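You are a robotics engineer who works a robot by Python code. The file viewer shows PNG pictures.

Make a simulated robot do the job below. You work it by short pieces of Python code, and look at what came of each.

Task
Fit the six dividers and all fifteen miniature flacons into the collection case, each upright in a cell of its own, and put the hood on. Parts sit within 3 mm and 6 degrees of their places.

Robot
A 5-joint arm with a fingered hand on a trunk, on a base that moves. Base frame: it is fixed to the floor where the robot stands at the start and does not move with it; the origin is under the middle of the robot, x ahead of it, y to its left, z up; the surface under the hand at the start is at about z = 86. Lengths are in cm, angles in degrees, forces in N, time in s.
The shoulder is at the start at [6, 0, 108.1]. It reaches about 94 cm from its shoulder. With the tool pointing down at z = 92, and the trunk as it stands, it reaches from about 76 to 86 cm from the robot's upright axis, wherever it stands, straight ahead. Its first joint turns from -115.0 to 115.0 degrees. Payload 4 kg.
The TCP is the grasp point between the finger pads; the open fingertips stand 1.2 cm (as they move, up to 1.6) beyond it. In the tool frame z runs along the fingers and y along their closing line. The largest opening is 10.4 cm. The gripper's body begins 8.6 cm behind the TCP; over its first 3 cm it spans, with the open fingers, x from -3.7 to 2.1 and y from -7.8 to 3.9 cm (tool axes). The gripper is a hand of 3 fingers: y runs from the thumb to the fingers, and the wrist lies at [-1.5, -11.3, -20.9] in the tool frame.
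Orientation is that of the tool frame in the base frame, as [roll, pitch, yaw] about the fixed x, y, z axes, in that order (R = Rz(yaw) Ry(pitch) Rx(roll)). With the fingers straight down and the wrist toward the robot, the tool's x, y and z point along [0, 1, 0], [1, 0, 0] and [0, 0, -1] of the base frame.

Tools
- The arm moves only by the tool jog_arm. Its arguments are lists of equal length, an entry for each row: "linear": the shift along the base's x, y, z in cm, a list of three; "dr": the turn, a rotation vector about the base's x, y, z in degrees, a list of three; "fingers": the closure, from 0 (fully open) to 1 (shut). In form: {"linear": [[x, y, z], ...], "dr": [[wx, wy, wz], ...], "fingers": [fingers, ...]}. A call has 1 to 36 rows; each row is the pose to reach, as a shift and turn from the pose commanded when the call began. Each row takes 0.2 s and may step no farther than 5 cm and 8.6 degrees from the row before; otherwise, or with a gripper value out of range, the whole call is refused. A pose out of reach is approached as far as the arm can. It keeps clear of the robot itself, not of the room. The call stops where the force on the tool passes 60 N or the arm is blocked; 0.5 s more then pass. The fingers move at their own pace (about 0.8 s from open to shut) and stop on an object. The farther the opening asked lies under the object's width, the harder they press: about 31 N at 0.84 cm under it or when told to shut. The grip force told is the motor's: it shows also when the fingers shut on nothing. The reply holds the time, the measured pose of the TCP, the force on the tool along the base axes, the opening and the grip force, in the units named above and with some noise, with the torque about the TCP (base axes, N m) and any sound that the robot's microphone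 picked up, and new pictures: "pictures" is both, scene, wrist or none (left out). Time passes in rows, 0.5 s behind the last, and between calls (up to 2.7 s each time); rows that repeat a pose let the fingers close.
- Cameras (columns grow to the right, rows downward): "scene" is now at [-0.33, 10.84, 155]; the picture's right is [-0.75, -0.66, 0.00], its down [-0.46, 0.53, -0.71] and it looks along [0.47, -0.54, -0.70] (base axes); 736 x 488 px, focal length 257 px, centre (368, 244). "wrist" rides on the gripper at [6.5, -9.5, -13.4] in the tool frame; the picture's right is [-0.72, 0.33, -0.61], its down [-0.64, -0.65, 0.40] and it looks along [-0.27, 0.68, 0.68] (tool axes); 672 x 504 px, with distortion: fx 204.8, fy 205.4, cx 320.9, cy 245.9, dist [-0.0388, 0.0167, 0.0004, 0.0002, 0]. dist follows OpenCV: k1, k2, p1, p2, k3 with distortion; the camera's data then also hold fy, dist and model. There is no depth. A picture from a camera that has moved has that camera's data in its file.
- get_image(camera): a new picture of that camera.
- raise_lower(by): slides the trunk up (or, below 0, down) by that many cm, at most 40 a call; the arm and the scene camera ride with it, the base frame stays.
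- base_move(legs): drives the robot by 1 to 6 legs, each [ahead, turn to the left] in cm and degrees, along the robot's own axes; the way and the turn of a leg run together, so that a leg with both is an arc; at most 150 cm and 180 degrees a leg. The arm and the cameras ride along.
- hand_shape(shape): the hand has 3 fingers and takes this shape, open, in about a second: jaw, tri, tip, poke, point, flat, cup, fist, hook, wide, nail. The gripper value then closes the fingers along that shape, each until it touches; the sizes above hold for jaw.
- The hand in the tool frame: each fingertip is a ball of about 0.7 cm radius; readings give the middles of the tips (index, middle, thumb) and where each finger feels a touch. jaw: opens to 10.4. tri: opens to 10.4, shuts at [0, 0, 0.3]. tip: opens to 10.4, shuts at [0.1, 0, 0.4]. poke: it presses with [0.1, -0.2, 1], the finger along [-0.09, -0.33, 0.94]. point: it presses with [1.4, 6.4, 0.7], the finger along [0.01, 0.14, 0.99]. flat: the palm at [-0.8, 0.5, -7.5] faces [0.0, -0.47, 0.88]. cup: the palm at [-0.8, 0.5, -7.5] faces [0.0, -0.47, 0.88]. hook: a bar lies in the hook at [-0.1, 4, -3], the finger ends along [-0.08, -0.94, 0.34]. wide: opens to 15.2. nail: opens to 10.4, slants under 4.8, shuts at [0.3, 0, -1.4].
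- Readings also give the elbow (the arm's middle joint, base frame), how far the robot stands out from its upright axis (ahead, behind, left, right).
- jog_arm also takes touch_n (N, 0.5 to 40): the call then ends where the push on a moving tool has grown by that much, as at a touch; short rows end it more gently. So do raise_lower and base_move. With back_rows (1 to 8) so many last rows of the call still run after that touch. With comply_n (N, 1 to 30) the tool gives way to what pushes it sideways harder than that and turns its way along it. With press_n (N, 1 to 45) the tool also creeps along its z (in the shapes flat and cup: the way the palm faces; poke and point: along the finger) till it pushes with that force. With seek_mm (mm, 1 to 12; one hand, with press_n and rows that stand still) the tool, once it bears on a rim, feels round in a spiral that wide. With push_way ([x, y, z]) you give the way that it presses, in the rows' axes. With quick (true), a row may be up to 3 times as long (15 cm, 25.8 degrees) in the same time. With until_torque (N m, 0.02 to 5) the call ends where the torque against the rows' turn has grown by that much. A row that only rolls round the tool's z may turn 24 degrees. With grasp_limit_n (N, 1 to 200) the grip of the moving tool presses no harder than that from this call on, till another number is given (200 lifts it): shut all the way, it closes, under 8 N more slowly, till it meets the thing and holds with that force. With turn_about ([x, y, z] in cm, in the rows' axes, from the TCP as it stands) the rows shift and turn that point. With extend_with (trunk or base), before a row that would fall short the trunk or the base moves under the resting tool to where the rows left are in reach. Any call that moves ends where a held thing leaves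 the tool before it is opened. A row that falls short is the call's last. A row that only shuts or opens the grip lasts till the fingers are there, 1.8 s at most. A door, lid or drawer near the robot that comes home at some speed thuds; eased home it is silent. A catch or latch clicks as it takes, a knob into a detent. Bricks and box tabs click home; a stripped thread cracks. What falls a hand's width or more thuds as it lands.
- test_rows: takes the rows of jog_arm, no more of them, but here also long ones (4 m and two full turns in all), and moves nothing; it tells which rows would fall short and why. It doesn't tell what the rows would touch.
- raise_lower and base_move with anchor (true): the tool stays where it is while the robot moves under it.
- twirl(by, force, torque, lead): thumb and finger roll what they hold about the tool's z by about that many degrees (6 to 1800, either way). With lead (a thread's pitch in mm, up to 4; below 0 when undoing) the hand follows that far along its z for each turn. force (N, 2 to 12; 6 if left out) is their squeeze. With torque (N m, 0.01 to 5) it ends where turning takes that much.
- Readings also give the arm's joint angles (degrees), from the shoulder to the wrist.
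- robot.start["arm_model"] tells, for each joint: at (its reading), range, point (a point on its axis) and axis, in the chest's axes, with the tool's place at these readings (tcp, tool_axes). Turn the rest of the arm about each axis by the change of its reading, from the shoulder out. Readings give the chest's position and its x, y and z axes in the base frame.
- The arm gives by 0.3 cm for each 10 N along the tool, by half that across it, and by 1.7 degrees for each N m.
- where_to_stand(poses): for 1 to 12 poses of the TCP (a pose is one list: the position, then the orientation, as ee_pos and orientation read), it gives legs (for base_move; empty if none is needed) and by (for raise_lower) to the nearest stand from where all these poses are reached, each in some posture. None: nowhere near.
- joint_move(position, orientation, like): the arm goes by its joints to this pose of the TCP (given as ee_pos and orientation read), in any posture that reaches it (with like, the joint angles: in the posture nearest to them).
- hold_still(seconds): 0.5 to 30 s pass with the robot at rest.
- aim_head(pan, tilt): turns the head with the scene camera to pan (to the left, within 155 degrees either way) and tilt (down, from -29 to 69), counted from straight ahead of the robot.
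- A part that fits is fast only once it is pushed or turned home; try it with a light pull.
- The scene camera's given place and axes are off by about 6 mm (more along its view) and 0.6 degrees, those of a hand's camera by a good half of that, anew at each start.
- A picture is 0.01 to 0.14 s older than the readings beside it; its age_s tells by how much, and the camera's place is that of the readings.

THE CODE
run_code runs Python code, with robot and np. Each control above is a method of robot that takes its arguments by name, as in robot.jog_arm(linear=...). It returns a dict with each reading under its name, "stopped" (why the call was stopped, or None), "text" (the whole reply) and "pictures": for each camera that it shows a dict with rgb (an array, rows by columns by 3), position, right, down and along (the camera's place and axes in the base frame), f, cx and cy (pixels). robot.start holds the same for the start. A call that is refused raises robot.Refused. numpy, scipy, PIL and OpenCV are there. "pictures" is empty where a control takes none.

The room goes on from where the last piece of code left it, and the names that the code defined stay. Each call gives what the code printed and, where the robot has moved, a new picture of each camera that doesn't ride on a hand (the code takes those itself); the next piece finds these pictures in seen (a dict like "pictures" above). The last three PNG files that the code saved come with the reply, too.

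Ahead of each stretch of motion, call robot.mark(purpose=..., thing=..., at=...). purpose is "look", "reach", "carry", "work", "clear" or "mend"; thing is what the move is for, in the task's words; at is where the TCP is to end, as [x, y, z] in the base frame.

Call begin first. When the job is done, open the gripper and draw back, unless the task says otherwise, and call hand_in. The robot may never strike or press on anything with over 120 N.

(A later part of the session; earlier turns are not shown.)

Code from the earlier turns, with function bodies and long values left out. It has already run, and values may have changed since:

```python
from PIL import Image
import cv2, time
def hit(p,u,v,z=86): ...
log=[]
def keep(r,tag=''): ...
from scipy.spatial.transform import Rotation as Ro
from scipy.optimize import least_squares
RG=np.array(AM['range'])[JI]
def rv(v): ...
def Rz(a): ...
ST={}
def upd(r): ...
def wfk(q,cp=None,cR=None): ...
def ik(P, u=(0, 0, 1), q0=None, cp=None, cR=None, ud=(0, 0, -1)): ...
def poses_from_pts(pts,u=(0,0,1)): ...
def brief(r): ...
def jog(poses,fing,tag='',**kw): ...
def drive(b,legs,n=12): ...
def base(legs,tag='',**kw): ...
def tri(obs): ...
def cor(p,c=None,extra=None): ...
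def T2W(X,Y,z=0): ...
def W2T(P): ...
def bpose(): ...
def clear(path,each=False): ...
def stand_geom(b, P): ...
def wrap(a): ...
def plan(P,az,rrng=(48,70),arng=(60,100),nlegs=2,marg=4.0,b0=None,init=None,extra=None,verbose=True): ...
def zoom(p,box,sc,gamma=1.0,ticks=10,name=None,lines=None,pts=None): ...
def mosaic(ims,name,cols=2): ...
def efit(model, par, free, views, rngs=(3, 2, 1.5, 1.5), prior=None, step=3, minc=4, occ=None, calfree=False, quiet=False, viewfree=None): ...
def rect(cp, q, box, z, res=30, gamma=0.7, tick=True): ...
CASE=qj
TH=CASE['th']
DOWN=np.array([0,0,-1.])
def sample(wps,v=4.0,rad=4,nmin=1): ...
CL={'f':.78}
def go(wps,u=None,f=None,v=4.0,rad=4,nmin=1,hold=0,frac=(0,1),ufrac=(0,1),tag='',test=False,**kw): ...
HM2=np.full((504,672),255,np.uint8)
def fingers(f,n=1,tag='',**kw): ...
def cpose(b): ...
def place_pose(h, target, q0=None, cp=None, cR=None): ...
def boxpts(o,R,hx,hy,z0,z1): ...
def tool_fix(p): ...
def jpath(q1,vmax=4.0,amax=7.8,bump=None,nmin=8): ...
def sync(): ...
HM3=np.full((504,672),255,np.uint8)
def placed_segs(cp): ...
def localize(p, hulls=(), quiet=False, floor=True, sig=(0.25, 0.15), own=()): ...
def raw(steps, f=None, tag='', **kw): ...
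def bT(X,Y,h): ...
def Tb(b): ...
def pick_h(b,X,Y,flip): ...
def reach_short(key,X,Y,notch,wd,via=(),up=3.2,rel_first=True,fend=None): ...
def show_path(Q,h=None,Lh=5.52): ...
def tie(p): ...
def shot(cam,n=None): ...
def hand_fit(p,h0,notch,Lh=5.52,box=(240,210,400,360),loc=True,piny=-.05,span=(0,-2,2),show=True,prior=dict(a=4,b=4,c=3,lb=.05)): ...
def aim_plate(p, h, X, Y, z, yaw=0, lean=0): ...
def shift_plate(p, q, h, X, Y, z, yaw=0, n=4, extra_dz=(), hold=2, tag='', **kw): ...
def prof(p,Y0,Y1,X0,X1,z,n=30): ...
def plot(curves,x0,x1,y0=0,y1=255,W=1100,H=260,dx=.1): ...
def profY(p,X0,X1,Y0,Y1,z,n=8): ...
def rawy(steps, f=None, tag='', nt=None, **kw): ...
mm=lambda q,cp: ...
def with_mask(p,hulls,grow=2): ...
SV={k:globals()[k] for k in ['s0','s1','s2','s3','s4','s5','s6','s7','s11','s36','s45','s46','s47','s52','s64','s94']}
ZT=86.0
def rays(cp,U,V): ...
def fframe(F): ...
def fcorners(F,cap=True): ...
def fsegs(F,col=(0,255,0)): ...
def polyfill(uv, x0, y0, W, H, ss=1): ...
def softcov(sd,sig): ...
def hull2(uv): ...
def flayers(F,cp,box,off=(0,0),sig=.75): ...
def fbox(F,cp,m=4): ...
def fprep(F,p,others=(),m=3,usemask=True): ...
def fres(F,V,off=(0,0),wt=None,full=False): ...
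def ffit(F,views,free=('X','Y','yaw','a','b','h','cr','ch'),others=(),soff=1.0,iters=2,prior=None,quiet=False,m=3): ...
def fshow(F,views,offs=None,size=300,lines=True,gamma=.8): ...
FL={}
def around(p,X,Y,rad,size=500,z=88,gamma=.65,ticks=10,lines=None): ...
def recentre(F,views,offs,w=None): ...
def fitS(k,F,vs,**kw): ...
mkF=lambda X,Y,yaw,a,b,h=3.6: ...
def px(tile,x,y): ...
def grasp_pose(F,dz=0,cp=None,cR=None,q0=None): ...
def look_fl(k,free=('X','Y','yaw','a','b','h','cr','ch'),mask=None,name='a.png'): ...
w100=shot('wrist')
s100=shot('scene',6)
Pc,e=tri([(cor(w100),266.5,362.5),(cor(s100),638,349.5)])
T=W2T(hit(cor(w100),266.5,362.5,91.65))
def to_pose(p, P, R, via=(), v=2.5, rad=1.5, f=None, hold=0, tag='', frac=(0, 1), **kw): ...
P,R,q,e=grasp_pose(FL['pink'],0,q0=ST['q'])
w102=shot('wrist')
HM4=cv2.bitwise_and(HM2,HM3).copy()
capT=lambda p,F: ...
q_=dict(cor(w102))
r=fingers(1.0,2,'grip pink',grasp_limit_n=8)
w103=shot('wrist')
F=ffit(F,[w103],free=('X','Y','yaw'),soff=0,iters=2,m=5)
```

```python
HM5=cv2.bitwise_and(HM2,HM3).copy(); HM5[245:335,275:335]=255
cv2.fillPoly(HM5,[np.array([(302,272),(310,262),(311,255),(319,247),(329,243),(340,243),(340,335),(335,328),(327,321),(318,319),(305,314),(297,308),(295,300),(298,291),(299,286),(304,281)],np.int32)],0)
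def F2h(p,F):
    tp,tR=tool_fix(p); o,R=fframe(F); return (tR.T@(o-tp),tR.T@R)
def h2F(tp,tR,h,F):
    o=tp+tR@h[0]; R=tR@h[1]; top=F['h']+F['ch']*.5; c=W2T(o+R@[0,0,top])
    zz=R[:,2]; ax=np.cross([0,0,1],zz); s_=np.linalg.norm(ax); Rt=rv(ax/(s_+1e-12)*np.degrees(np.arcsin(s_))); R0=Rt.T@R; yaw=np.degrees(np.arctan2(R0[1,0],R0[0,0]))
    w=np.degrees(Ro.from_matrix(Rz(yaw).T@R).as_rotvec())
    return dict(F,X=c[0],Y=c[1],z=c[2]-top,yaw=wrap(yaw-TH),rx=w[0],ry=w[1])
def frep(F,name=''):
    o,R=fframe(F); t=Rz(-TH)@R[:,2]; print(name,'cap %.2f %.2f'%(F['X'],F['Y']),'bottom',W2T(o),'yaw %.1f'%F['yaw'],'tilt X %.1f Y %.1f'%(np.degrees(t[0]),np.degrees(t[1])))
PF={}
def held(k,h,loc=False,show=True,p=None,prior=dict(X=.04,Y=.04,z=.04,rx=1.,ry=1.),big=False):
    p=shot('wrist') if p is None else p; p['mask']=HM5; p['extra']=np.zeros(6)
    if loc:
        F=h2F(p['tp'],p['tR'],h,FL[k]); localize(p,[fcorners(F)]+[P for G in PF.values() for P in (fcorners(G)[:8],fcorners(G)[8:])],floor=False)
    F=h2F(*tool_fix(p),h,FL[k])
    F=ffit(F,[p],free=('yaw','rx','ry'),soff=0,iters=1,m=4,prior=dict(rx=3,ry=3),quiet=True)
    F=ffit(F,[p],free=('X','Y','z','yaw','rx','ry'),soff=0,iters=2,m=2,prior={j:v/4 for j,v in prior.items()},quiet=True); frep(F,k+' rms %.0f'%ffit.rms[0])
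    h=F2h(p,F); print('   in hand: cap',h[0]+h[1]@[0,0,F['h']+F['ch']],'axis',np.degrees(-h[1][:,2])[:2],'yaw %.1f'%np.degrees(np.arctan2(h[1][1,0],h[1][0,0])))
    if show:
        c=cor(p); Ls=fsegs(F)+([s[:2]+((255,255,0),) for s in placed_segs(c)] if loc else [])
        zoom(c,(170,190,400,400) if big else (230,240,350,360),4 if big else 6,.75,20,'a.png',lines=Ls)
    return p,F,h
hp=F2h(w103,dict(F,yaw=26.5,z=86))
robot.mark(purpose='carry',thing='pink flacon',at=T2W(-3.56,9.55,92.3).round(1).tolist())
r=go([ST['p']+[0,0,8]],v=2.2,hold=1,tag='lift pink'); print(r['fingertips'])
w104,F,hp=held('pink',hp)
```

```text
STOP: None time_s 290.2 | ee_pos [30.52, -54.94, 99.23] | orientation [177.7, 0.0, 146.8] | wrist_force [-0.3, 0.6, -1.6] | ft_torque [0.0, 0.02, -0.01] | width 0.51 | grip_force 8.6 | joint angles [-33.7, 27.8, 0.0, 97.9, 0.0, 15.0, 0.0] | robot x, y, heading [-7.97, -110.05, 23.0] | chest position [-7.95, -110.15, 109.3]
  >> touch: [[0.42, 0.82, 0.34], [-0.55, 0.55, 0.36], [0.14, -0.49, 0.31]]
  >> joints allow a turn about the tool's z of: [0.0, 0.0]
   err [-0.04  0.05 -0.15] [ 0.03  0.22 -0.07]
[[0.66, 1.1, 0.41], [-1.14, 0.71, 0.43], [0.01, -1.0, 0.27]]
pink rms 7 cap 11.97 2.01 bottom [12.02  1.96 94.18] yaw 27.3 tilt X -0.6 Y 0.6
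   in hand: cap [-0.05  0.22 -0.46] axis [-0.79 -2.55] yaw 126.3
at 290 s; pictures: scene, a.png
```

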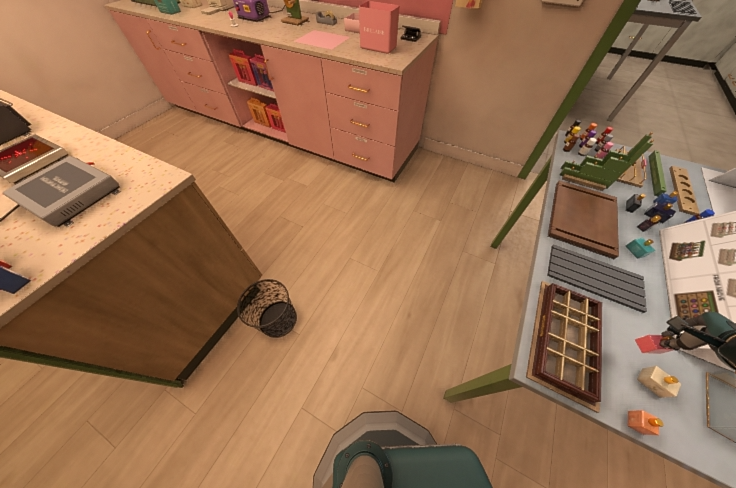

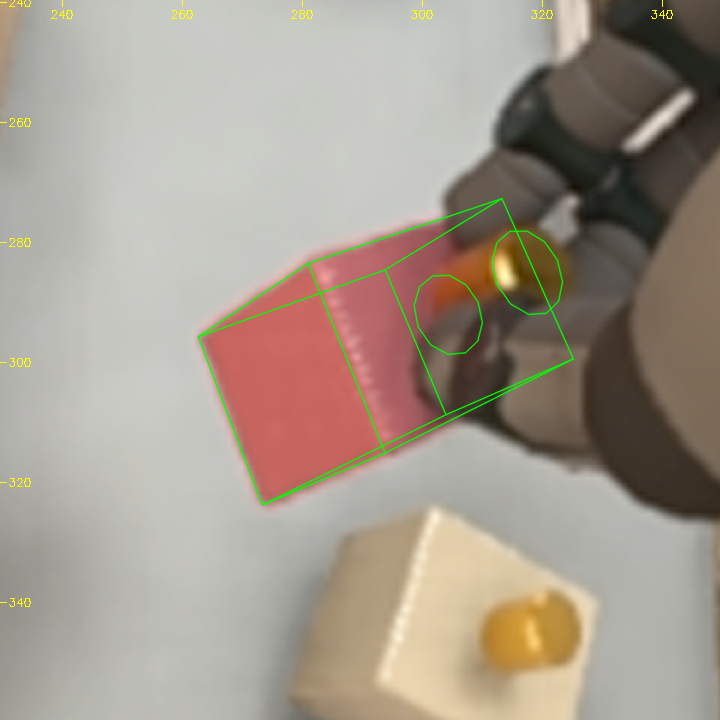

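```python
xe=[-CASE['ix'],CASE['x2'],CASE['x1'],CASE['ix']]; ye=[CASE['iy'],CASE['y1'],CASE['y2'],CASE['y3'],CASE['y4'],-CASE['iy']]
def cell(i,j):
    x0,x1=xe[i]+(.17 if i else 0),xe[i+1]-(.17 if i<2 else 0); y1,y0=ye[j]-(.17 if j else 0),ye[j+1]+(.17 if j<4 else 0)
    return (x0+x1)/2,(y0+y1)/2,x1-x0,y1-y0
for i in range(3): print([tuple(np.round(cell(i,j),2).tolist()) for j in range(5)])
CELL=dict(pink=(0,0),dbrown=(0,1),orange=(0,3),teal=(0,4),navy=(1,2),cream=(1,4),blue=(2,0),black=(2,2),maroon=(2,4))
BOX=dict(frames1=(7,9.6,65.5,71.5,106.5),frames2=(2.5,9.6,65.5,71.5,99.8),frames3=(-2,9.6,65.5,71.5,95.2),frames4=(-7,9.6,64,73,91.2),bottles=(-8,8.5,83,101,93.4),blueb=(32.5,35.7,57.8,61,93),tealb=(60.4,63.6,4.1,7.3,93),
 hood=(28.5,57,-9,7.2,93),knob=(41.3,43.7,-2.5,0,95),sheetB=(42,62,55,98,112.7),bbox=(79,93,-13,1,97),case=(-6.3,6.3,-13,13,92.8),sheetfoot=(33,46,12,51,97))
def obs_dist(P):
    T=W2T(P); d={}
    for k,(x0,x1,y0,y1,zt) in BOX.items():
        e=np.stack([np.maximum(x0-T[:,0],T[:,0]-x1),np.maximum(y0-T[:,1],T[:,1]-y1),T[:,2]-zt],1); d[k]=np.linalg.norm(np.maximum(e,0),axis=1)+np.minimum(e.max(1),0)
    a=np.array([24.5,86.5]); b=np.array([39.4,112.6]); t=np.clip((T[:,[0,2]]-a)@(b-a)/((b-a)@(b-a)),0,1)
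    d['sheetA']=np.hypot(np.linalg.norm(T[:,[0,2]]-a-t[:,None]*(b-a),axis=1),np.maximum(0,np.maximum(10.2-T[:,1],T[:,1]-52)))-.3
    for k,G in FL.items():
        if k in PF or k==HOLD[0]: continue
        e=np.stack([np.hypot(T[:,0]-G['X'],T[:,1]-G['Y'])-np.hypot(G['a'],G['b'])/2,T[:,2]-89.7],1); e2=np.stack([np.hypot(T[:,0]-G['X'],T[:,1]-G['Y'])-.65,T[:,2]-91.7],1)
        d[k]=np.minimum(*[np.linalg.norm(np.maximum(x,0),axis=1)+np.minimum(x.max(1),0) for x in (e,e2)])
    return d
HOLD=['pink']
HS=[((-.25,0,-1.2),2.3),((-.25,2,-2.5),2.2),((0,-2,-2.5),1.8),((-.2,0,-5.5),4.2),((-.6,-2,-10),4.8),((-1,-6.5,-15),4.5),((-1.5,-11.3,-20.9),5.5),((6.5,-9.5,-13.8),2.6),((3,-9.5,-16),2.2)]
def spheres(q,cp=None,cR=None,load=False):
    cp=ST['cp'] if cp is None else cp; cR=ST['cR'] if cR is None else cR; P,R=wfk(q,cp,cR)
    C=[P+R@np.array(c) for c,_ in HS]; r=[x for _,x in HS]
    if load: C+=[P+R@np.array([a,b,4.6]) for a in(-2,2) for b in (-2,2)]; r+=[.9]*4
    S=cp+cR@[6,0,0]; az=cR@Rz(-q[0])@[1,0,0]; E=S+34.1*(az*np.sin(np.radians(q[1]+6.3))+np.array([0,0,1])*np.cos(np.radians(q[1]+6.3))); Wp=C[6]
    for t in (.25,.5,.75,1): C+=[Wp+(E-Wp)*t,S+(E-S)*t]; r+=[5.5+1.5*t,7]
    return np.array(C),np.array(r)
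def check(states,load=False,n=4):
    out={}
    for q,b in states:
        C,r=spheres(q,*(cpose(b) if b is not None else (None,None)),load=load)
        for k,d in obs_dist(C).items(): out[k]=min(out.get(k,99),float((d-r).min()))
    return [(k,round(v,1)) for k,v in sorted(out.items(),key=lambda t:t[1])[:n]]
print(spheres(ST['q'])[0][-1],ST['r']['elbow'])
```

```text
[(-3.56, 9.55, 3.21, 4.36), (-3.56, 5.6, 3.21, 2.85), (-3.56, 0.83, 3.21, 6.02), (-3.56, -4.34, 3.21, 3.63), (-3.56, -9.11, 3.21, 5.23)]
[(0.4, 9.55, 4.02, 4.36), (0.4, 5.6, 4.02, 2.85), (0.4, 0.83, 4.02, 6.02), (0.4, -4.34, 4.02, 3.63), (0.4, -9.11, 4.02, 5.23)]
[(3.95, 9.55, 2.42, 4.36), (3.95, 5.6, 2.42, 2.85), (3.95, 0.83, 2.42, 6.02), (3.95, -4.34, 2.42, 3.63), (3.95, -9.11, 2.42, 5.23)]
[  8.07 -91.83 137.53] [7.95, -92.08, 137.63]
at 290 s; pictures: none, as the robot has not moved
```

```python
def ftarget(k,zb): 
    X,Y,_,_=cell(*CELL[k]); return T2W(X,Y,zb)
def want_yaw(k):
    X,Y,wx,wy=cell(*CELL[k]); F=FL[k]
    return 90. if abs(F['a']+.37-wy)+abs(F['b']+.37-wx)<abs(F['a']+.37-wx)+abs(F['b']+.37-wy) else 0.
w180=lambda a:(a+90)%180-90
def yaw_err(k,h,b,zb=90.5):
    T=ftarget(k,zb); P,R,q,yw,e=place_pose(h,T,[np.clip(-stand_geom(b,T)[2],-110,110),40,90,10,0],*cpose(b)); return w180(yw-TH-want_yaw(k)),q,e
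def plan_place(k,h,az_hint,nlegs=2,rrng=(46,72),arng=(20,100),marg=3.0,init=None,extra=None):
    T=ftarget(k,90.5); b=bpose(); az=az_hint+TH
    for it in range(2):
        legs=plan(T,az,rrng,arng,nlegs,marg,init=init,extra=extra,verbose=False); bb=drive(b,legs,10)[-1]; er=yaw_err(k,h,bb)[0]; az=stand_geom(bb,T)[0]-er; init=legs
    pa=drive(b,legs,10); bb=pa[-1]; er,q,e=yaw_err(k,h,bb); g=stand_geom(bb,T)
    print('legs',legs,'end',Tb(bb).round(1),'az %.1f r %.1f arm %.1f'%(g[0]-TH,g[1],g[2]),'yaw err %.2f'%er,'ik %.2f'%e,{j:v for j,v in clear(pa,True).items() if v<15})
    print('  arm as it is:',check([(ST['q'],x) for x in pa],True),'ends at',W2T(wfk(ST['q'],*cpose(bb))[0]).round(1))
    return legs,bb
legs,bb=plan_place('pink',hp,126,1)
legs,bb=plan_place('pink',hp,126,2)
```

```text
legs [[50.18, -14.14]] end [ 26.3 -38.2  15.7] az 126.2 r 58.3 arm 110.6 yaw err -1.02 ik 0.00 {'legR': 0.9, 'table': 0.9}
  arm as it is: [('sheetA', -1.6), ('sheetfoot', -0.5), ('hood', 0.9), ('tealb', 1.2)] ends at [71.5 11.7 99.5]
legs [[2.37, -24.46], [50.58, 21.79]] end [ 30.7 -42.7  27.1] az 127.2 r 63.4 arm 100.1 yaw err -0.02 ik 0.00 {'legR': 8.0, 'table': 3.0}
  arm as it is: [('tealb', 0.9), ('hood', 0.9), ('knob', 2.3), ('cream', 2.5)] ends at [65.  15.1 99.5]
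at 290 s; pictures: none, as the robot has not moved
```

```python
def carry_q(k,h,bb,zb=94.0):
    T=ftarget(k,zb); return place_pose(h,T,[np.clip(-stand_geom(bb,T)[2],-110,110),35,90,15,0],*cpose(bb))[2]
qc_=carry_q('pink',hp,bb); po,Q=jpath(qc_,vmax=4.6); pa=drive(bpose(),legs,10)
print(qc_,check([(q,None) for q in Q],True),check([(qc_,x) for x in pa],True)); print([W2T(wfk(qc_,*cpose(x))[0]).round(0).tolist() for x in pa[::3]])
r=jog(po,1.0,'swing pink')
r=base(legs,'drive pink'); print(Tb(bpose()))
w105,F,hp=held('pink',hp,loc=True,big=True); print('yaw err',yaw_err('pink',hp,bpose()))
```

```text
rows 21 step 4.46 4.0
[-100.09   29.22   96.2    15.02    1.24] [('case', 1.0), ('cream', 5.2), ('orange', 10.2), ('hood', 13.6)] [('case', 0.8), ('cream', 18.9), ('orange', 23.9), ('sheetA', 25.4)]
[[-54.0, -5.0, 99.0], [-46.0, -1.0, 99.0], [-38.0, 2.0, 99.0], [-30.0, 4.0, 99.0], [-22.0, 5.0, 99.0], [-14.0, 6.0, 99.0], [-6.0, 8.0, 99.0]]
STOP: None time_s 294.7 | ee_pos [-38.17, -55.7, 99.34] | orientation [177.5, -0.7, -148.0] | wrist_force [0.5, 0.4, -0.2] | ft_torque [-0.01, 0.01, -0.01] | width 0.47 | grip_force 7.5 | joint angles [-99.9, 29.1, 0.0, 96.2, 0.0, 15.2, 1.1] | robot x, y, heading [-7.97, -110.05, 23.0] | chest position [-7.97, -110.14, 109.3]
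  >> touch: [[0.37, 0.84, 0.44], [-0.75, 0.51, 0.32], [0.1, -0.45, 0.2]]
  >> joints allow a turn about the tool's z of: [0.0, 0.0]
STOP: None time_s 299.0 | ee_pos [16.87, -45.36, 99.26] | orientation [177.5, -0.6, -150.8] | wrist_force [-0.9, -0.1, -0.6] | ft_torque [-0.01, 0.01, 0.01] | width 0.46 | grip_force 8.2 | joint angles [-100.0, 29.2, 0.0, 96.1, 0.0, 15.2, 1.2] | robot x, y, heading [44.61, -101.0, 20.1] | chest position [44.37, -101.2, 109.34]
  >> touch: [[0.4, 0.76, 0.38], [-0.66, 0.41, 0.42], [0.07, -0.5, 0.29]]
[ 31.03 -42.41  27.04]
loc: shift [-0.14  0.16  0.11] rot [-0.04 -0.02 -0.11] score 367 [(55, 0.09), (99, 0.17), (0, 0), (374, 0.3)]
pink rms 10 cap -3.17 10.12 bottom [-3.21 10.05 93.96] yaw 88.9 tilt X 0.5 Y 0.9
   in hand: cap [-0.08  0.24 -0.47] axis [ 0.19 -2.8 ] yaw 127.2
yaw err (np.float64(0.860052306347697), array([-100.74,   32.28,   97.84,   10.07,   -0.3 ]), np.float64(9.722932872332179e-14))
at 299 s; pictures: scene, a.png
```

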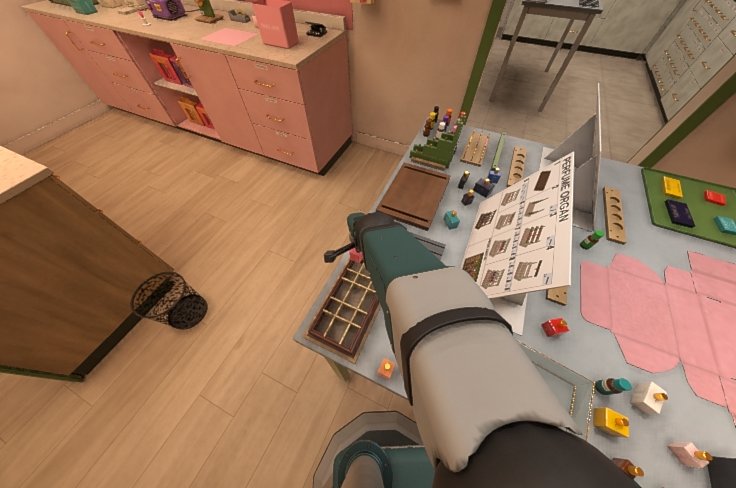

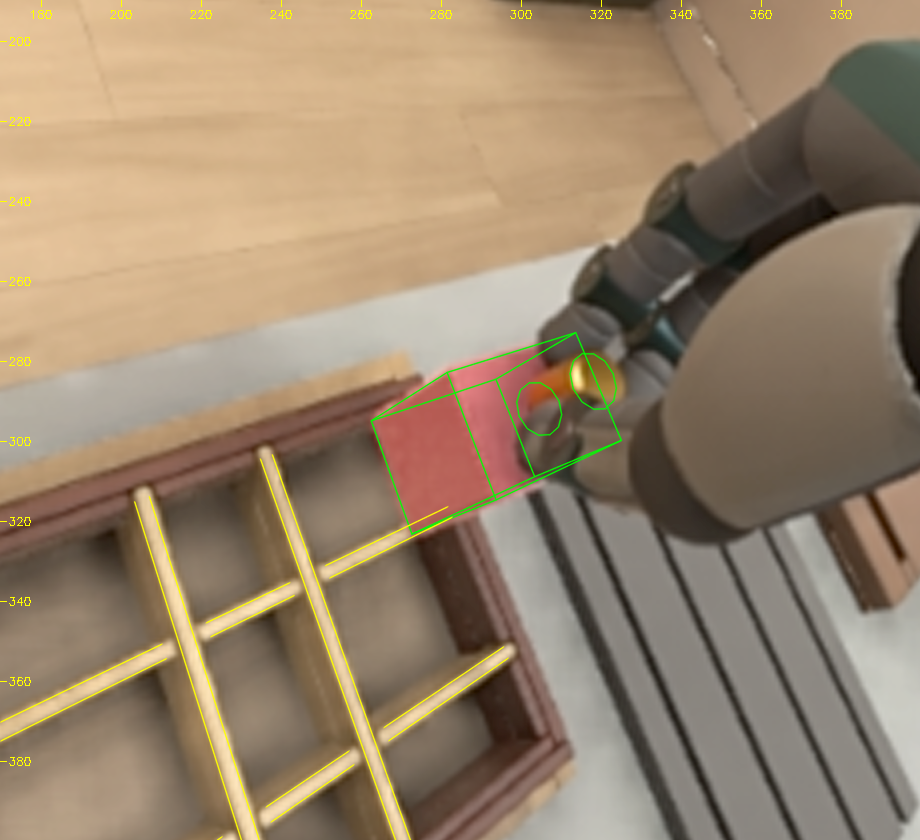

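```python
def aim_fl(k,p,h,zb,wy=1.2,dxy=(0,0),quiet=False):
    tp,tR=tool_fix(p); dp=tp-p['tp']; M=tR@p['tR'].T; T=ftarget(k,zb+1.0)+Rz(TH)@[dxy[0],dxy[1],0]-dp; wyaw=want_yaw(k)
    def f(q,full=False):
        P,R=wfk(q); Ro_=M@R@h[1]; o=P+R@(h[0]+h[1]@[0,0,1.0]); ye=w180(np.degrees(np.arctan2(Ro_[1,0],Ro_[0,0]))-TH-wyaw); tl=np.degrees(Rz(-TH)@Ro_[:,2])[:2]
        return (ye,tl) if full else np.r_[(o-T)*100,ye*wy,tl]
    q=least_squares(f,np.clip(ST['q'],RG[:,0]+.01,RG[:,1]-.01),bounds=(RG[:,0],RG[:,1])).x; P,R=wfk(q); ye,tl=f(q,True)
    if not quiet: print('aim',W2T(P),q.round(1),'left: yaw %.1f tilt'%ye,tl.round(1))
    return P,R
def rel_go(p,P,R,via=(),v=2.0,rad=1.5,hold=0,tag='',nmin=3,extra=(),f=None,**kw):
    # like to_pose, but the turn is relative too: picture pose -> (P,R)
    d0=[w-p['tp'] for w in via]; dP=P-p['tp']; pts,t=sample([np.zeros(3)]+d0+[dP],v,rad,nmin)
    q=ST['q']; u0=p['tR'].T@DOWN; u1=R.T@DOWN; q,e=ik(p['tp'],u0,q); R0=wfk(q)[1]; lin=[]; dr=[]
    pts=list(pts)+[dP+np.array(e_) for e_ in extra]; t=list(np.clip(t/.7,0,1))+[1]*len(extra)
    for d,k_ in zip(pts,t):
        q,e=ik(p['tp']+d,u0+k_*(u1-u0),q); lin.append(np.round(d,3).tolist()); dr.append(np.degrees(Ro.from_matrix(wfk(q)[1]@R0.T).as_rotvec()).round(3).tolist())
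    lin+=[lin[-1]]*hold; dr+=[dr[-1]]*hold; f0=CL['f']; f=f0 if f is None else f
    r=robot.jog_arm(linear=lin,dr=dr,fingers=[float(f)]*len(lin),**kw); CL['f']=f; upd(r); keep(r,tag); brief(r); return r
def avg_h(*hs): return (np.mean([h[0] for h in hs],0),Ro.from_matrix([h[1] for h in hs]).mean().as_matrix())
def corners_clear(k,F):
    X,Y,wx,wy=cell(*CELL[k]); o,R=fframe(F); B=W2T(boxpts(o,R,F['a']/2,F['b']/2,0,0))
    print('   room -X %.2f +X %.2f -Y %.2f +Y %.2f'%(B[:,0].min()-(X-wx/2),X+wx/2-B[:,0].max(),B[:,1].min()-(Y-wy/2),Y+wy/2-B[:,1].max()))
P,R=aim_fl('pink',w105,hp,90.1)
r=rel_go(w105,P,R,via=[P+[0,0,2.5]],v=1.5,hold=2,tag='above cell')
w106,F,hp2=held('pink',hp,loc=True,big=True); corners_clear('pink',F)
```

```text
aim [-3.35  9.19 95.2 ] [-100.7   32.4   98.5    9.1    0.3] left: yaw 0.2 tilt [0.3 0.2]
STOP: None time_s 300.3 | ee_pos [16.5, -45.94, 95.4] | orientation [177.1, -0.3, -149.7] | wrist_force [-0.7, -0.7, -0.2] | ft_torque [0.03, -0.02, -0.01] | width 0.46 | grip_force 8.0 | joint angles [-100.5, 32.1, 0.0, 98.6, 0.0, 9.4, 0.5] | robot x, y, heading [44.6, -101.0, 20.1] | chest position [44.4, -101.2, 109.34]
  >> mean force: [-0.64, 0.1, -1.39]
  >> touch: [[0.45, 0.74, 0.42], [-0.78, 0.49, 0.42], [0.11, -0.51, 0.31]]
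  >> joints allow a turn about the tool's z of: [0.0, 0.0]
loc: shift [-0.24  0.09  0.04] rot [-0.13 -0.03 -0.1 ] score 367 [(53, 0.08), (90, 0.18), (0, 0), (361, 0.26)]
pink rms 10 cap -3.48 9.48 bottom [-3.6   9.43 90.02] yaw 88.6 tilt X 1.5 Y 0.6
   in hand: cap [-0.08  0.24 -0.48] axis [ 1.24 -2.25] yaw 128.5
   room -X 0.09 +X 0.18 -Y 0.03 +Y 0.26
at 300 s; pictures: scene, a.png
```

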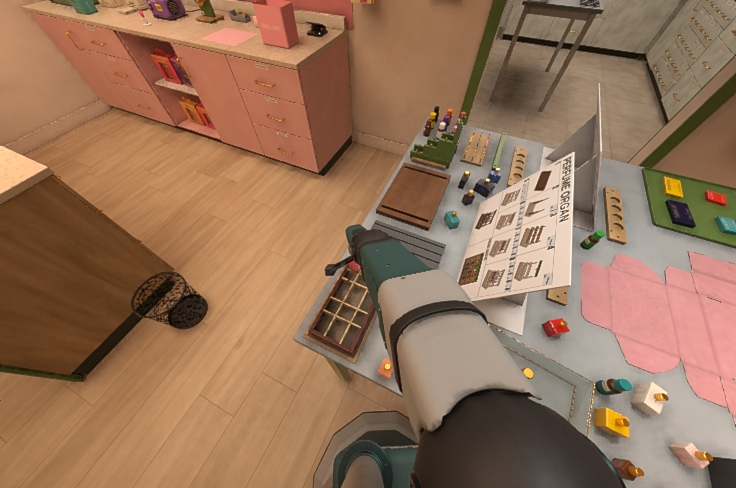

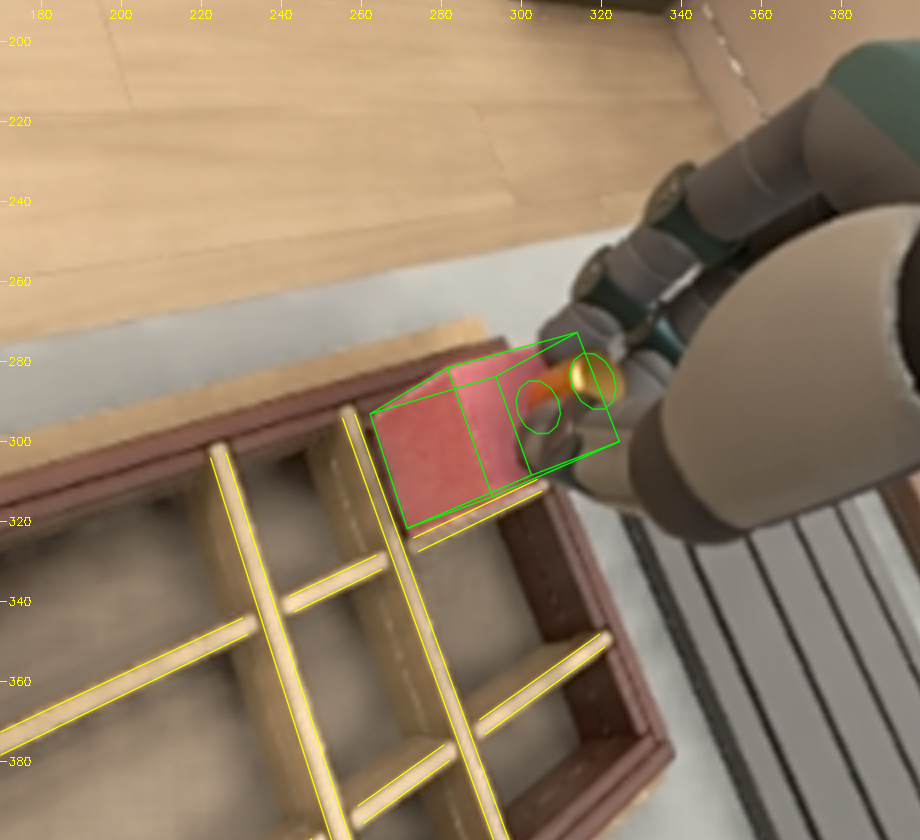

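```python
def fedges(F,cp,inner=False):
    o,R=fframe(F); Fr=F.get('_ref',F); o0,R0=fframe(Fr); L=(cp['position']-o0)@R0; hw=np.array([F['a']/2,F['b']/2,F['h']/2]); c=L-[0,0,hw[2]]; S=[]
    vis=lambda ax,s:c[ax]*s>hw[ax]
    for ax in range(3):
        i,j=[t for t in range(3) if t!=ax]
        for si in (-1,1):
            for sj in (-1,1):
                n=int(vis(i,si))+int(vis(j,sj))
                if n==1 or (n==2 and inner):
                    m=np.zeros(3); m[i]=si*(hw[i]-.02); m[j]=sj*(hw[j]-.02); e=np.zeros(3); e[ax]=hw[ax]-.2; m[2]+=hw[2]
                    S.append((o+R@(m-e),o+R@(m+e)))
    return S
def held(k,h,loc=False,show=True,p=None,prior=dict(X=.06,Y=.06,z=.05,rx=1.2,ry=1.2,yaw=10),big=False,starts=(0,-2.5,2.5)):
    if p is None: p=shot('wrist'); p['extra']=np.zeros(6)
    p['mask']=HM5
    if loc:
        p['extra']=np.zeros(6); F=h2F(p['tp'],p['tR'],h,FL[k]); localize(p,[fcorners(F)]+[P for G in PF.values() for P in (fcorners(G)[:8],fcorners(G)[8:])],floor=False)
    F0=h2F(*tool_fix(p),h,FL[k]); res=[]
    for dy in starts:
        F=dict(F0,yaw=F0['yaw']+dy); F['_ref']=dict(F)
        F=efit(fedges,F,['X','Y','z','yaw','rx','ry'],[p],rngs=(2,1.3,1.1),step=1.5,prior={j:v*2 for j,v in prior.items()},quiet=True,minc=6); F.pop('_ref')
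        e=efit.last['res'][0]; res.append((np.exp(-.5*(e/.3)**2).sum(),len(e),F,efit.last['sd']))
    sc,n,F,sd=max(res,key=lambda t:t[0]); frep(F,k+' %.0f/%d'%(sc,n))
    h=F2h(p,F); print('   in hand: cap',h[0]+h[1]@[0,0,F['h']+F['ch']],'axis',np.degrees(-h[1][:,2])[:2],'yaw %.1f'%np.degrees(np.arctan2(h[1][1,0],h[1][0,0])))
    if show:
        c=cor(p); Ls=fedges(F,c)+([s[:2]+((255,255,0),) for s in placed_segs(c)] if loc and big else [])
        zoom(c,(200,215,380,385) if big else (230,240,350,360),5 if big else 6,.75,20,'a.png',lines=Ls)
    return p,F,h
hp0=F2h(w103,dict(FL['pink'],X=12.02,Y=1.95,yaw=26.5,z=86))
for p in (w103,w104,w105,w106): _,F,h_=held('pink',hp0,p=p,big=True)
corners_clear('pink',F)
```

```text
pink 40/52 cap 11.98 1.97 bottom [11.95  1.88 86.03] yaw 24.8 tilt X 0.4 Y 1.1
   in hand: cap [-0.03  0.24 -0.46] axis [-0.05 -3.41] yaw 128.7
pink 40/46 cap 11.96 2.06 bottom [11.98  1.96 94.16] yaw 26.5 tilt X -0.2 Y 1.3
   in hand: cap [-0.02  0.27 -0.44] axis [-0.72 -3.33] yaw 127.1
pink 44/57 cap -3.19 10.09 bottom [-3.29 10.   93.93] yaw 87.0 tilt X 1.2 Y 1.0
   in hand: cap [-0.06  0.22 -0.44] axis [ 0.89 -2.5 ] yaw 129.0
pink 43/49 cap -3.52 9.45 bottom [-3.55  9.39 89.99] yaw 87.5 tilt X 0.4 Y 0.7
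   in hand: cap [-0.01  0.25 -0.45] axis [ 0.4  -3.08] yaw 129.6
   room -X 0.11 +X 0.08 -Y -0.04 +Y 0.28
at 300 s; pictures: a.png
```

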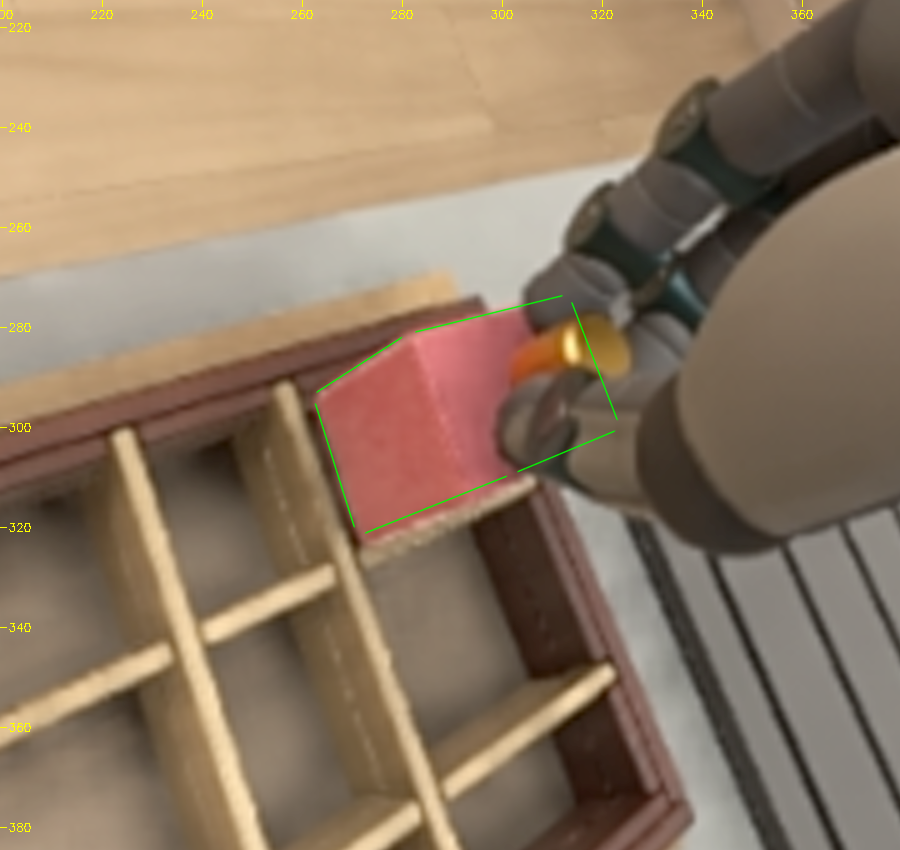

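```python
def insert(k,p,h,touch=3.0,zend=86.92):
    P,R=aim_fl(k,p,h,89.85); dz=89.85-zend
    ex=[(0,0,-z) for z in (0.25,0.6,1.05,1.5,1.95,2.35,2.65,dz-.08,dz)]
    z0=ST['p'][2]; r=rel_go(p,P,R,v=.25,nmin=2,extra=ex,tag='insert '+k,touch_n=touch)
    print('   went',ST['p'][2]-z0,'of',P[2]-dz-p['tp'][2]); return r
hp=avg_h(hp2,h_)
robot.mark(purpose='carry',thing='pink flacon',at=T2W(-3.56,9.55,92.2).round(1).tolist())
r=insert('pink',w106,hp)
w107=shot('wrist'); w107['mask']=HM5; w107['extra']=np.zeros(6); F=h2F(w107['tp'],w107['tR'],hp,FL['pink']); localize(w107,[fcorners(F)],floor=False); F=h2F(*tool_fix(w107),hp,FL['pink']); frep(F)
zoom(cor(w107),(200,215,380,385),5,.75,20,'a.png',lines=fedges(F,cor(w107)));
```

```text
aim [-3.24  9.28 95.05] [-100.7   32.7   98.4    9.2   -1.7] left: yaw -0.1 tilt [-0.2 -0.1]
STOP: None time_s 303.0 | ee_pos [16.38, -45.7, 92.21] | orientation [177.0, 0.9, -147.9] | wrist_force [-0.5, 0.3, -1.4] | ft_torque [0.0, 0.02, 0.01] | width 0.46 | grip_force 8.1 | joint angles [-100.6, 35.5, 0.0, 98.9, 0.0, 5.6, -1.5] | robot x, y, heading [44.6, -101.0, 20.1] | chest position [44.4, -101.19, 109.34]
  >> touch: [[0.38, 0.82, 0.42], [-0.72, 0.55, 0.38], [0.07, -0.52, 0.28]]
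  >> joints allow a turn about the tool's z of: [0.0, 0.0]
   went -3.190000000000012 of -3.089422881439461
loc: shift [-0.19  0.04 -0.1 ] rot [-0.04  0.07  0.06] score 299 [(11, 0.07), (47, 0.09), (0, 0), (358, 0.25)]
 cap -3.64 9.66 bottom [-3.66  9.69 86.89] yaw 89.9 tilt X 0.2 Y -0.4
at 303 s; pictures: scene, a.png
```

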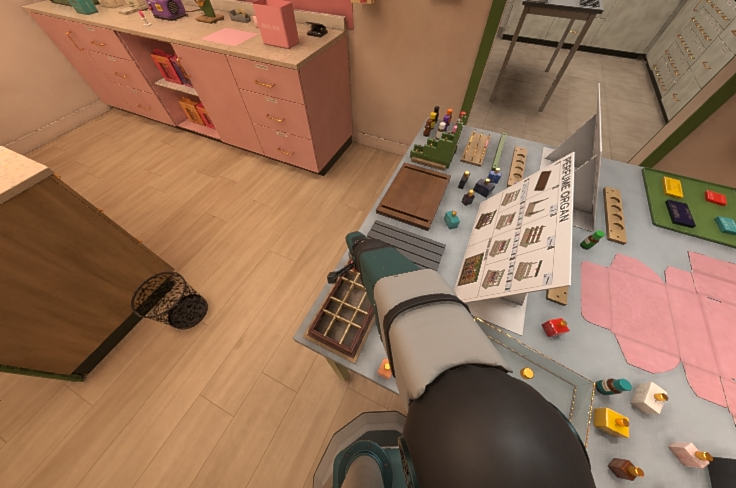

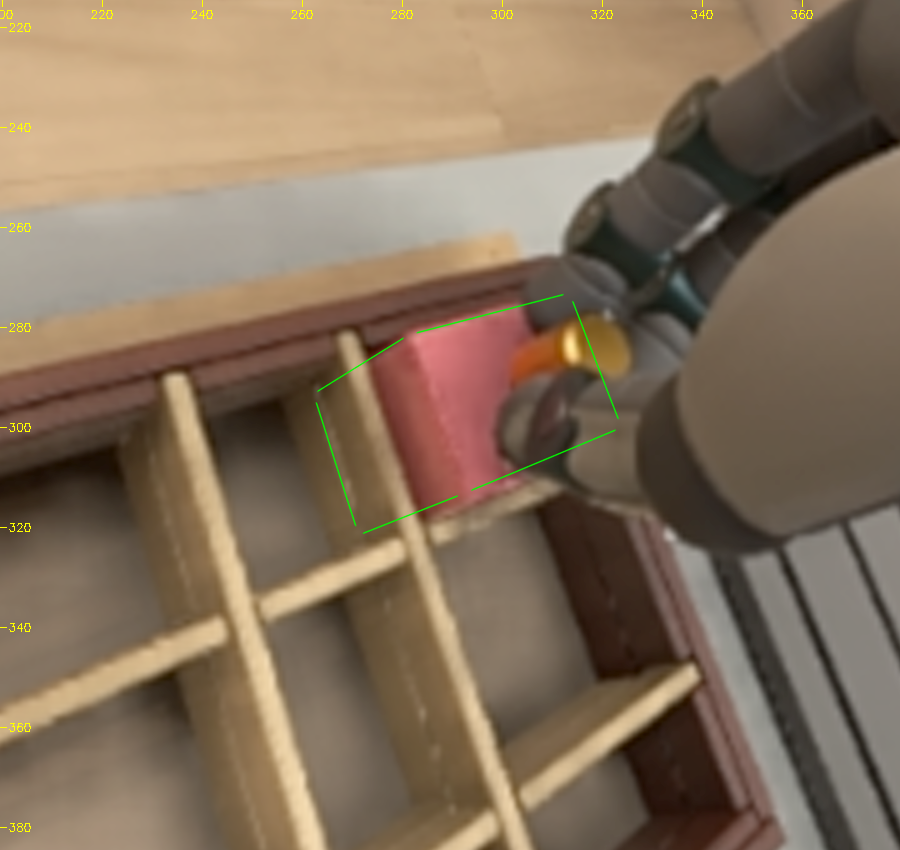

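```python
r=raw([(0,0,-z) for z in (0.08,0.16,0.24,0.32,0.4)],tag='floor',touch_n=2.5)
w107=shot('wrist'); w107['mask']=HM5; w107['extra']=np.zeros(6); F=h2F(w107['tp'],w107['tR'],hp,FL['pink']); localize(w107,[fcorners(F)],floor=False); F=h2F(*tool_fix(w107),hp,FL['pink']); frep(F)
s107=shot('scene',8); SV['s107']=s107; SV['s106']=log[[t for t,r in log].index('drive pink')][1]['pictures']['scene']
zoom(cor(s107),(520,290,736,488),5,.8,10,'a.png'); 
Image.fromarray(rect(cor(s107),CASE,(40,90,-18,28),86,res=20,gamma=.8)).save('b.png')
```

```text
STOP: stopped in row 4: the force on the tool changed by as much as was asked; the commanded pose now lies on the row's line, as far along as the tool got time_s 304.2 | ee_pos [16.33, -45.75, 92.22] | orientation [177.0, 0.9, -147.9] | wrist_force [1.4, 0.3, 1.7] | ft_torque [-0.07, 0.0, 0.03] | width 0.22 | grip_force 8.3 | joint angles [-100.7, 35.5, 0.0, 98.9, 0.0, 5.6, -1.4] | robot x, y, heading [44.6, -101.0, 20.1] | chest position [44.41, -101.2, 109.34]
  >> touch: [[0.28, 0.69, 0.36], [-0.72, 0.42, 0.44], [0.01, -0.5, 0.43]]
  >> joints allow a turn about the tool's z of: [0.0, 0.0]
  >> stopped in row 4: the force on the tool changed by as much as was asked; the commanded pose now lies on the row's line, as far along as the tool got
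loc: shift [-0.18 -0.01 -0.11] rot [-0.04  0.07  0.07] score 306 [(11, 0.09), (48, 0.08), (0, 0), (355, 0.23)]
 cap -3.68 9.57 bottom [-3.7   9.6  86.89] yaw 89.9 tilt X 0.2 Y -0.4
at 304 s; pictures: scene, a.png, b.png
```

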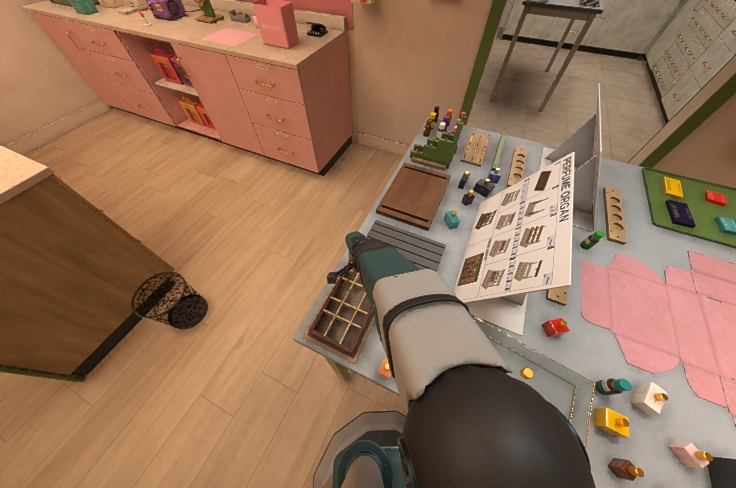

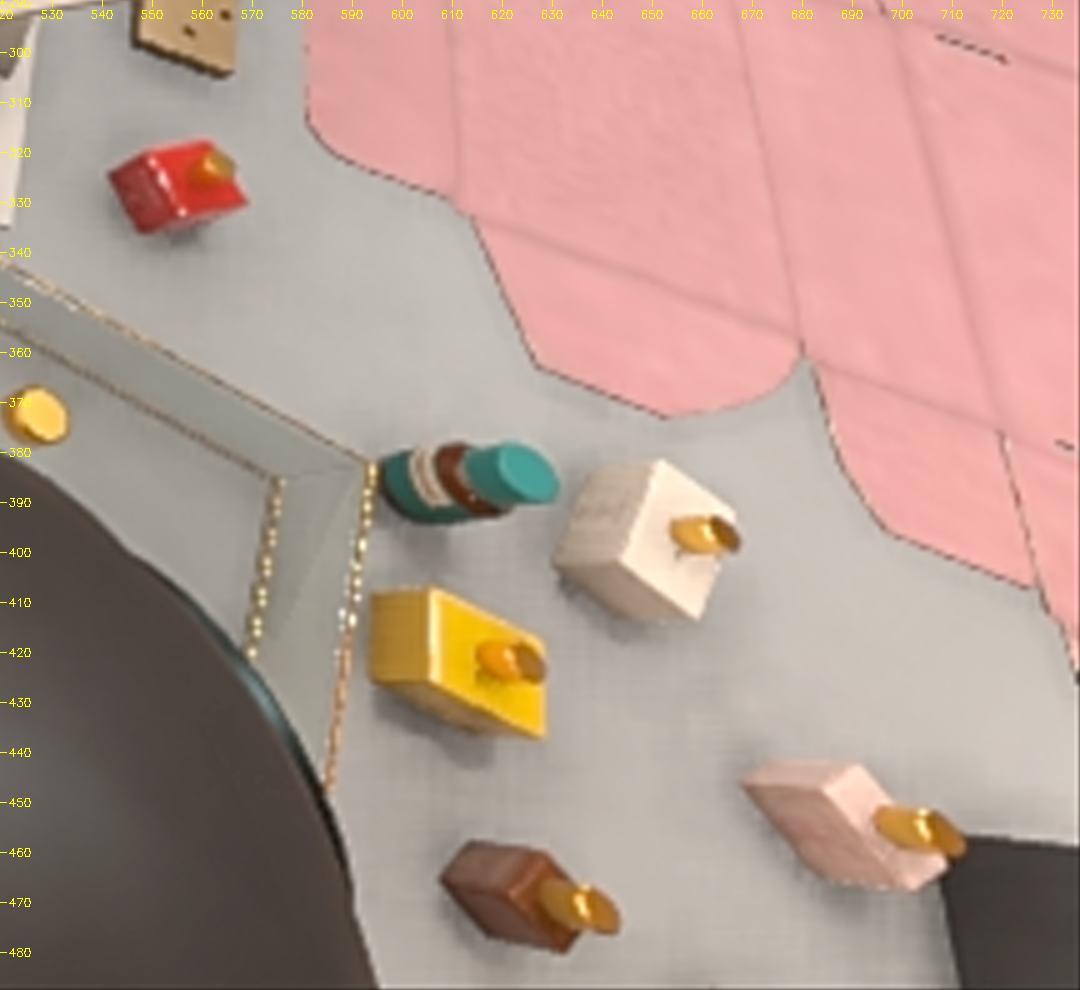

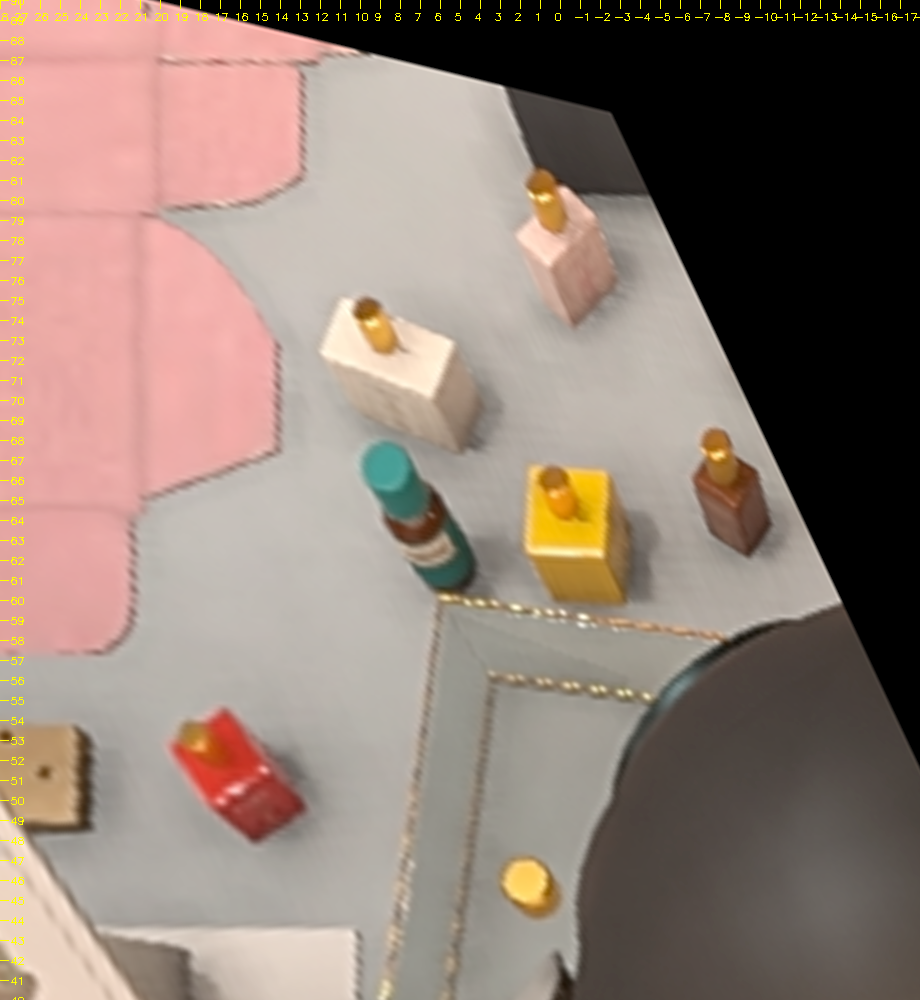

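```python
INI=dict(red=(mkF(50.6,15.3,38,3.6,2.8),('s107',)),white=(mkF(69.8,7,65,5.65,2.85),('s107','s4','s5')),yellow=(mkF(61.8,-1.4,-2,4,3.65),('s107','s4')),
 lpink=(mkF(76.1,-.9,-45,3.25,2.05),('s107','s4','s5')),brown=(mkF(63.9,-8.9,-40,2.5,2.05),('s107','s4')),tan=(mkF(72.5,-10.5,-30,3.65,2.5),('s4','s5','s11','L25')))
for k,(F,vs) in INI.items(): FL[k]=F
ims=[]; pr=dict(cr=.02,ch=.05,h=.05)
for k,(F,vs) in INI.items():
    o=fitS(k,dict(F,h=3.7),vs,prior=pr); ims+=o+[o[0]*0]*(4-len(o))
mosaic(ims,'a.png',4)
```

```text
red X=50.13 Y=14.85 yaw=36.04 a=3.61 b=3.17 h=3.57 cr=0.66 ch=1.96 [13.] [[0.0, 0.0]]
white X=69.59 Y=6.94 yaw=68.85 a=5.72 b=3.10 h=3.75 cr=0.64 ch=2.20 [15. 21. 28.] [[-0.1, 0.3], [-0.1, 0.3], [-0.4, -0.2]]
yellow X=61.89 Y=-1.55 yaw=-2.64 a=3.98 b=3.62 h=3.43 cr=0.66 ch=2.13 [16. 11.] [[-0.1, 0.0], [-0.0, -0.2]]
lpink X=75.36 Y=-1.07 yaw=-42.06 a=3.50 b=2.18 h=3.71 cr=0.63 ch=2.02 [12. 20. 21.] [[0.1, 0.2], [-0.2, 0.4], [-0.2, 0.5]]
brown X=63.47 Y=-9.03 yaw=-34.08 a=2.00 b=2.38 h=3.80 cr=0.63 ch=1.92 [12. 13.] [[-0.1, 0.1], [-0.2, -0.1]]
tan X=72.31 Y=-10.62 yaw=-29.19 a=4.28 b=2.22 h=3.77 cr=0.63 ch=1.74 [11. 17. 16. 11.] [[-0.1, -0.1], [-0.2, 0.2], [0.0, 0.0], [0.2, -0.1]]
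at 304 s; pictures: a.png
```

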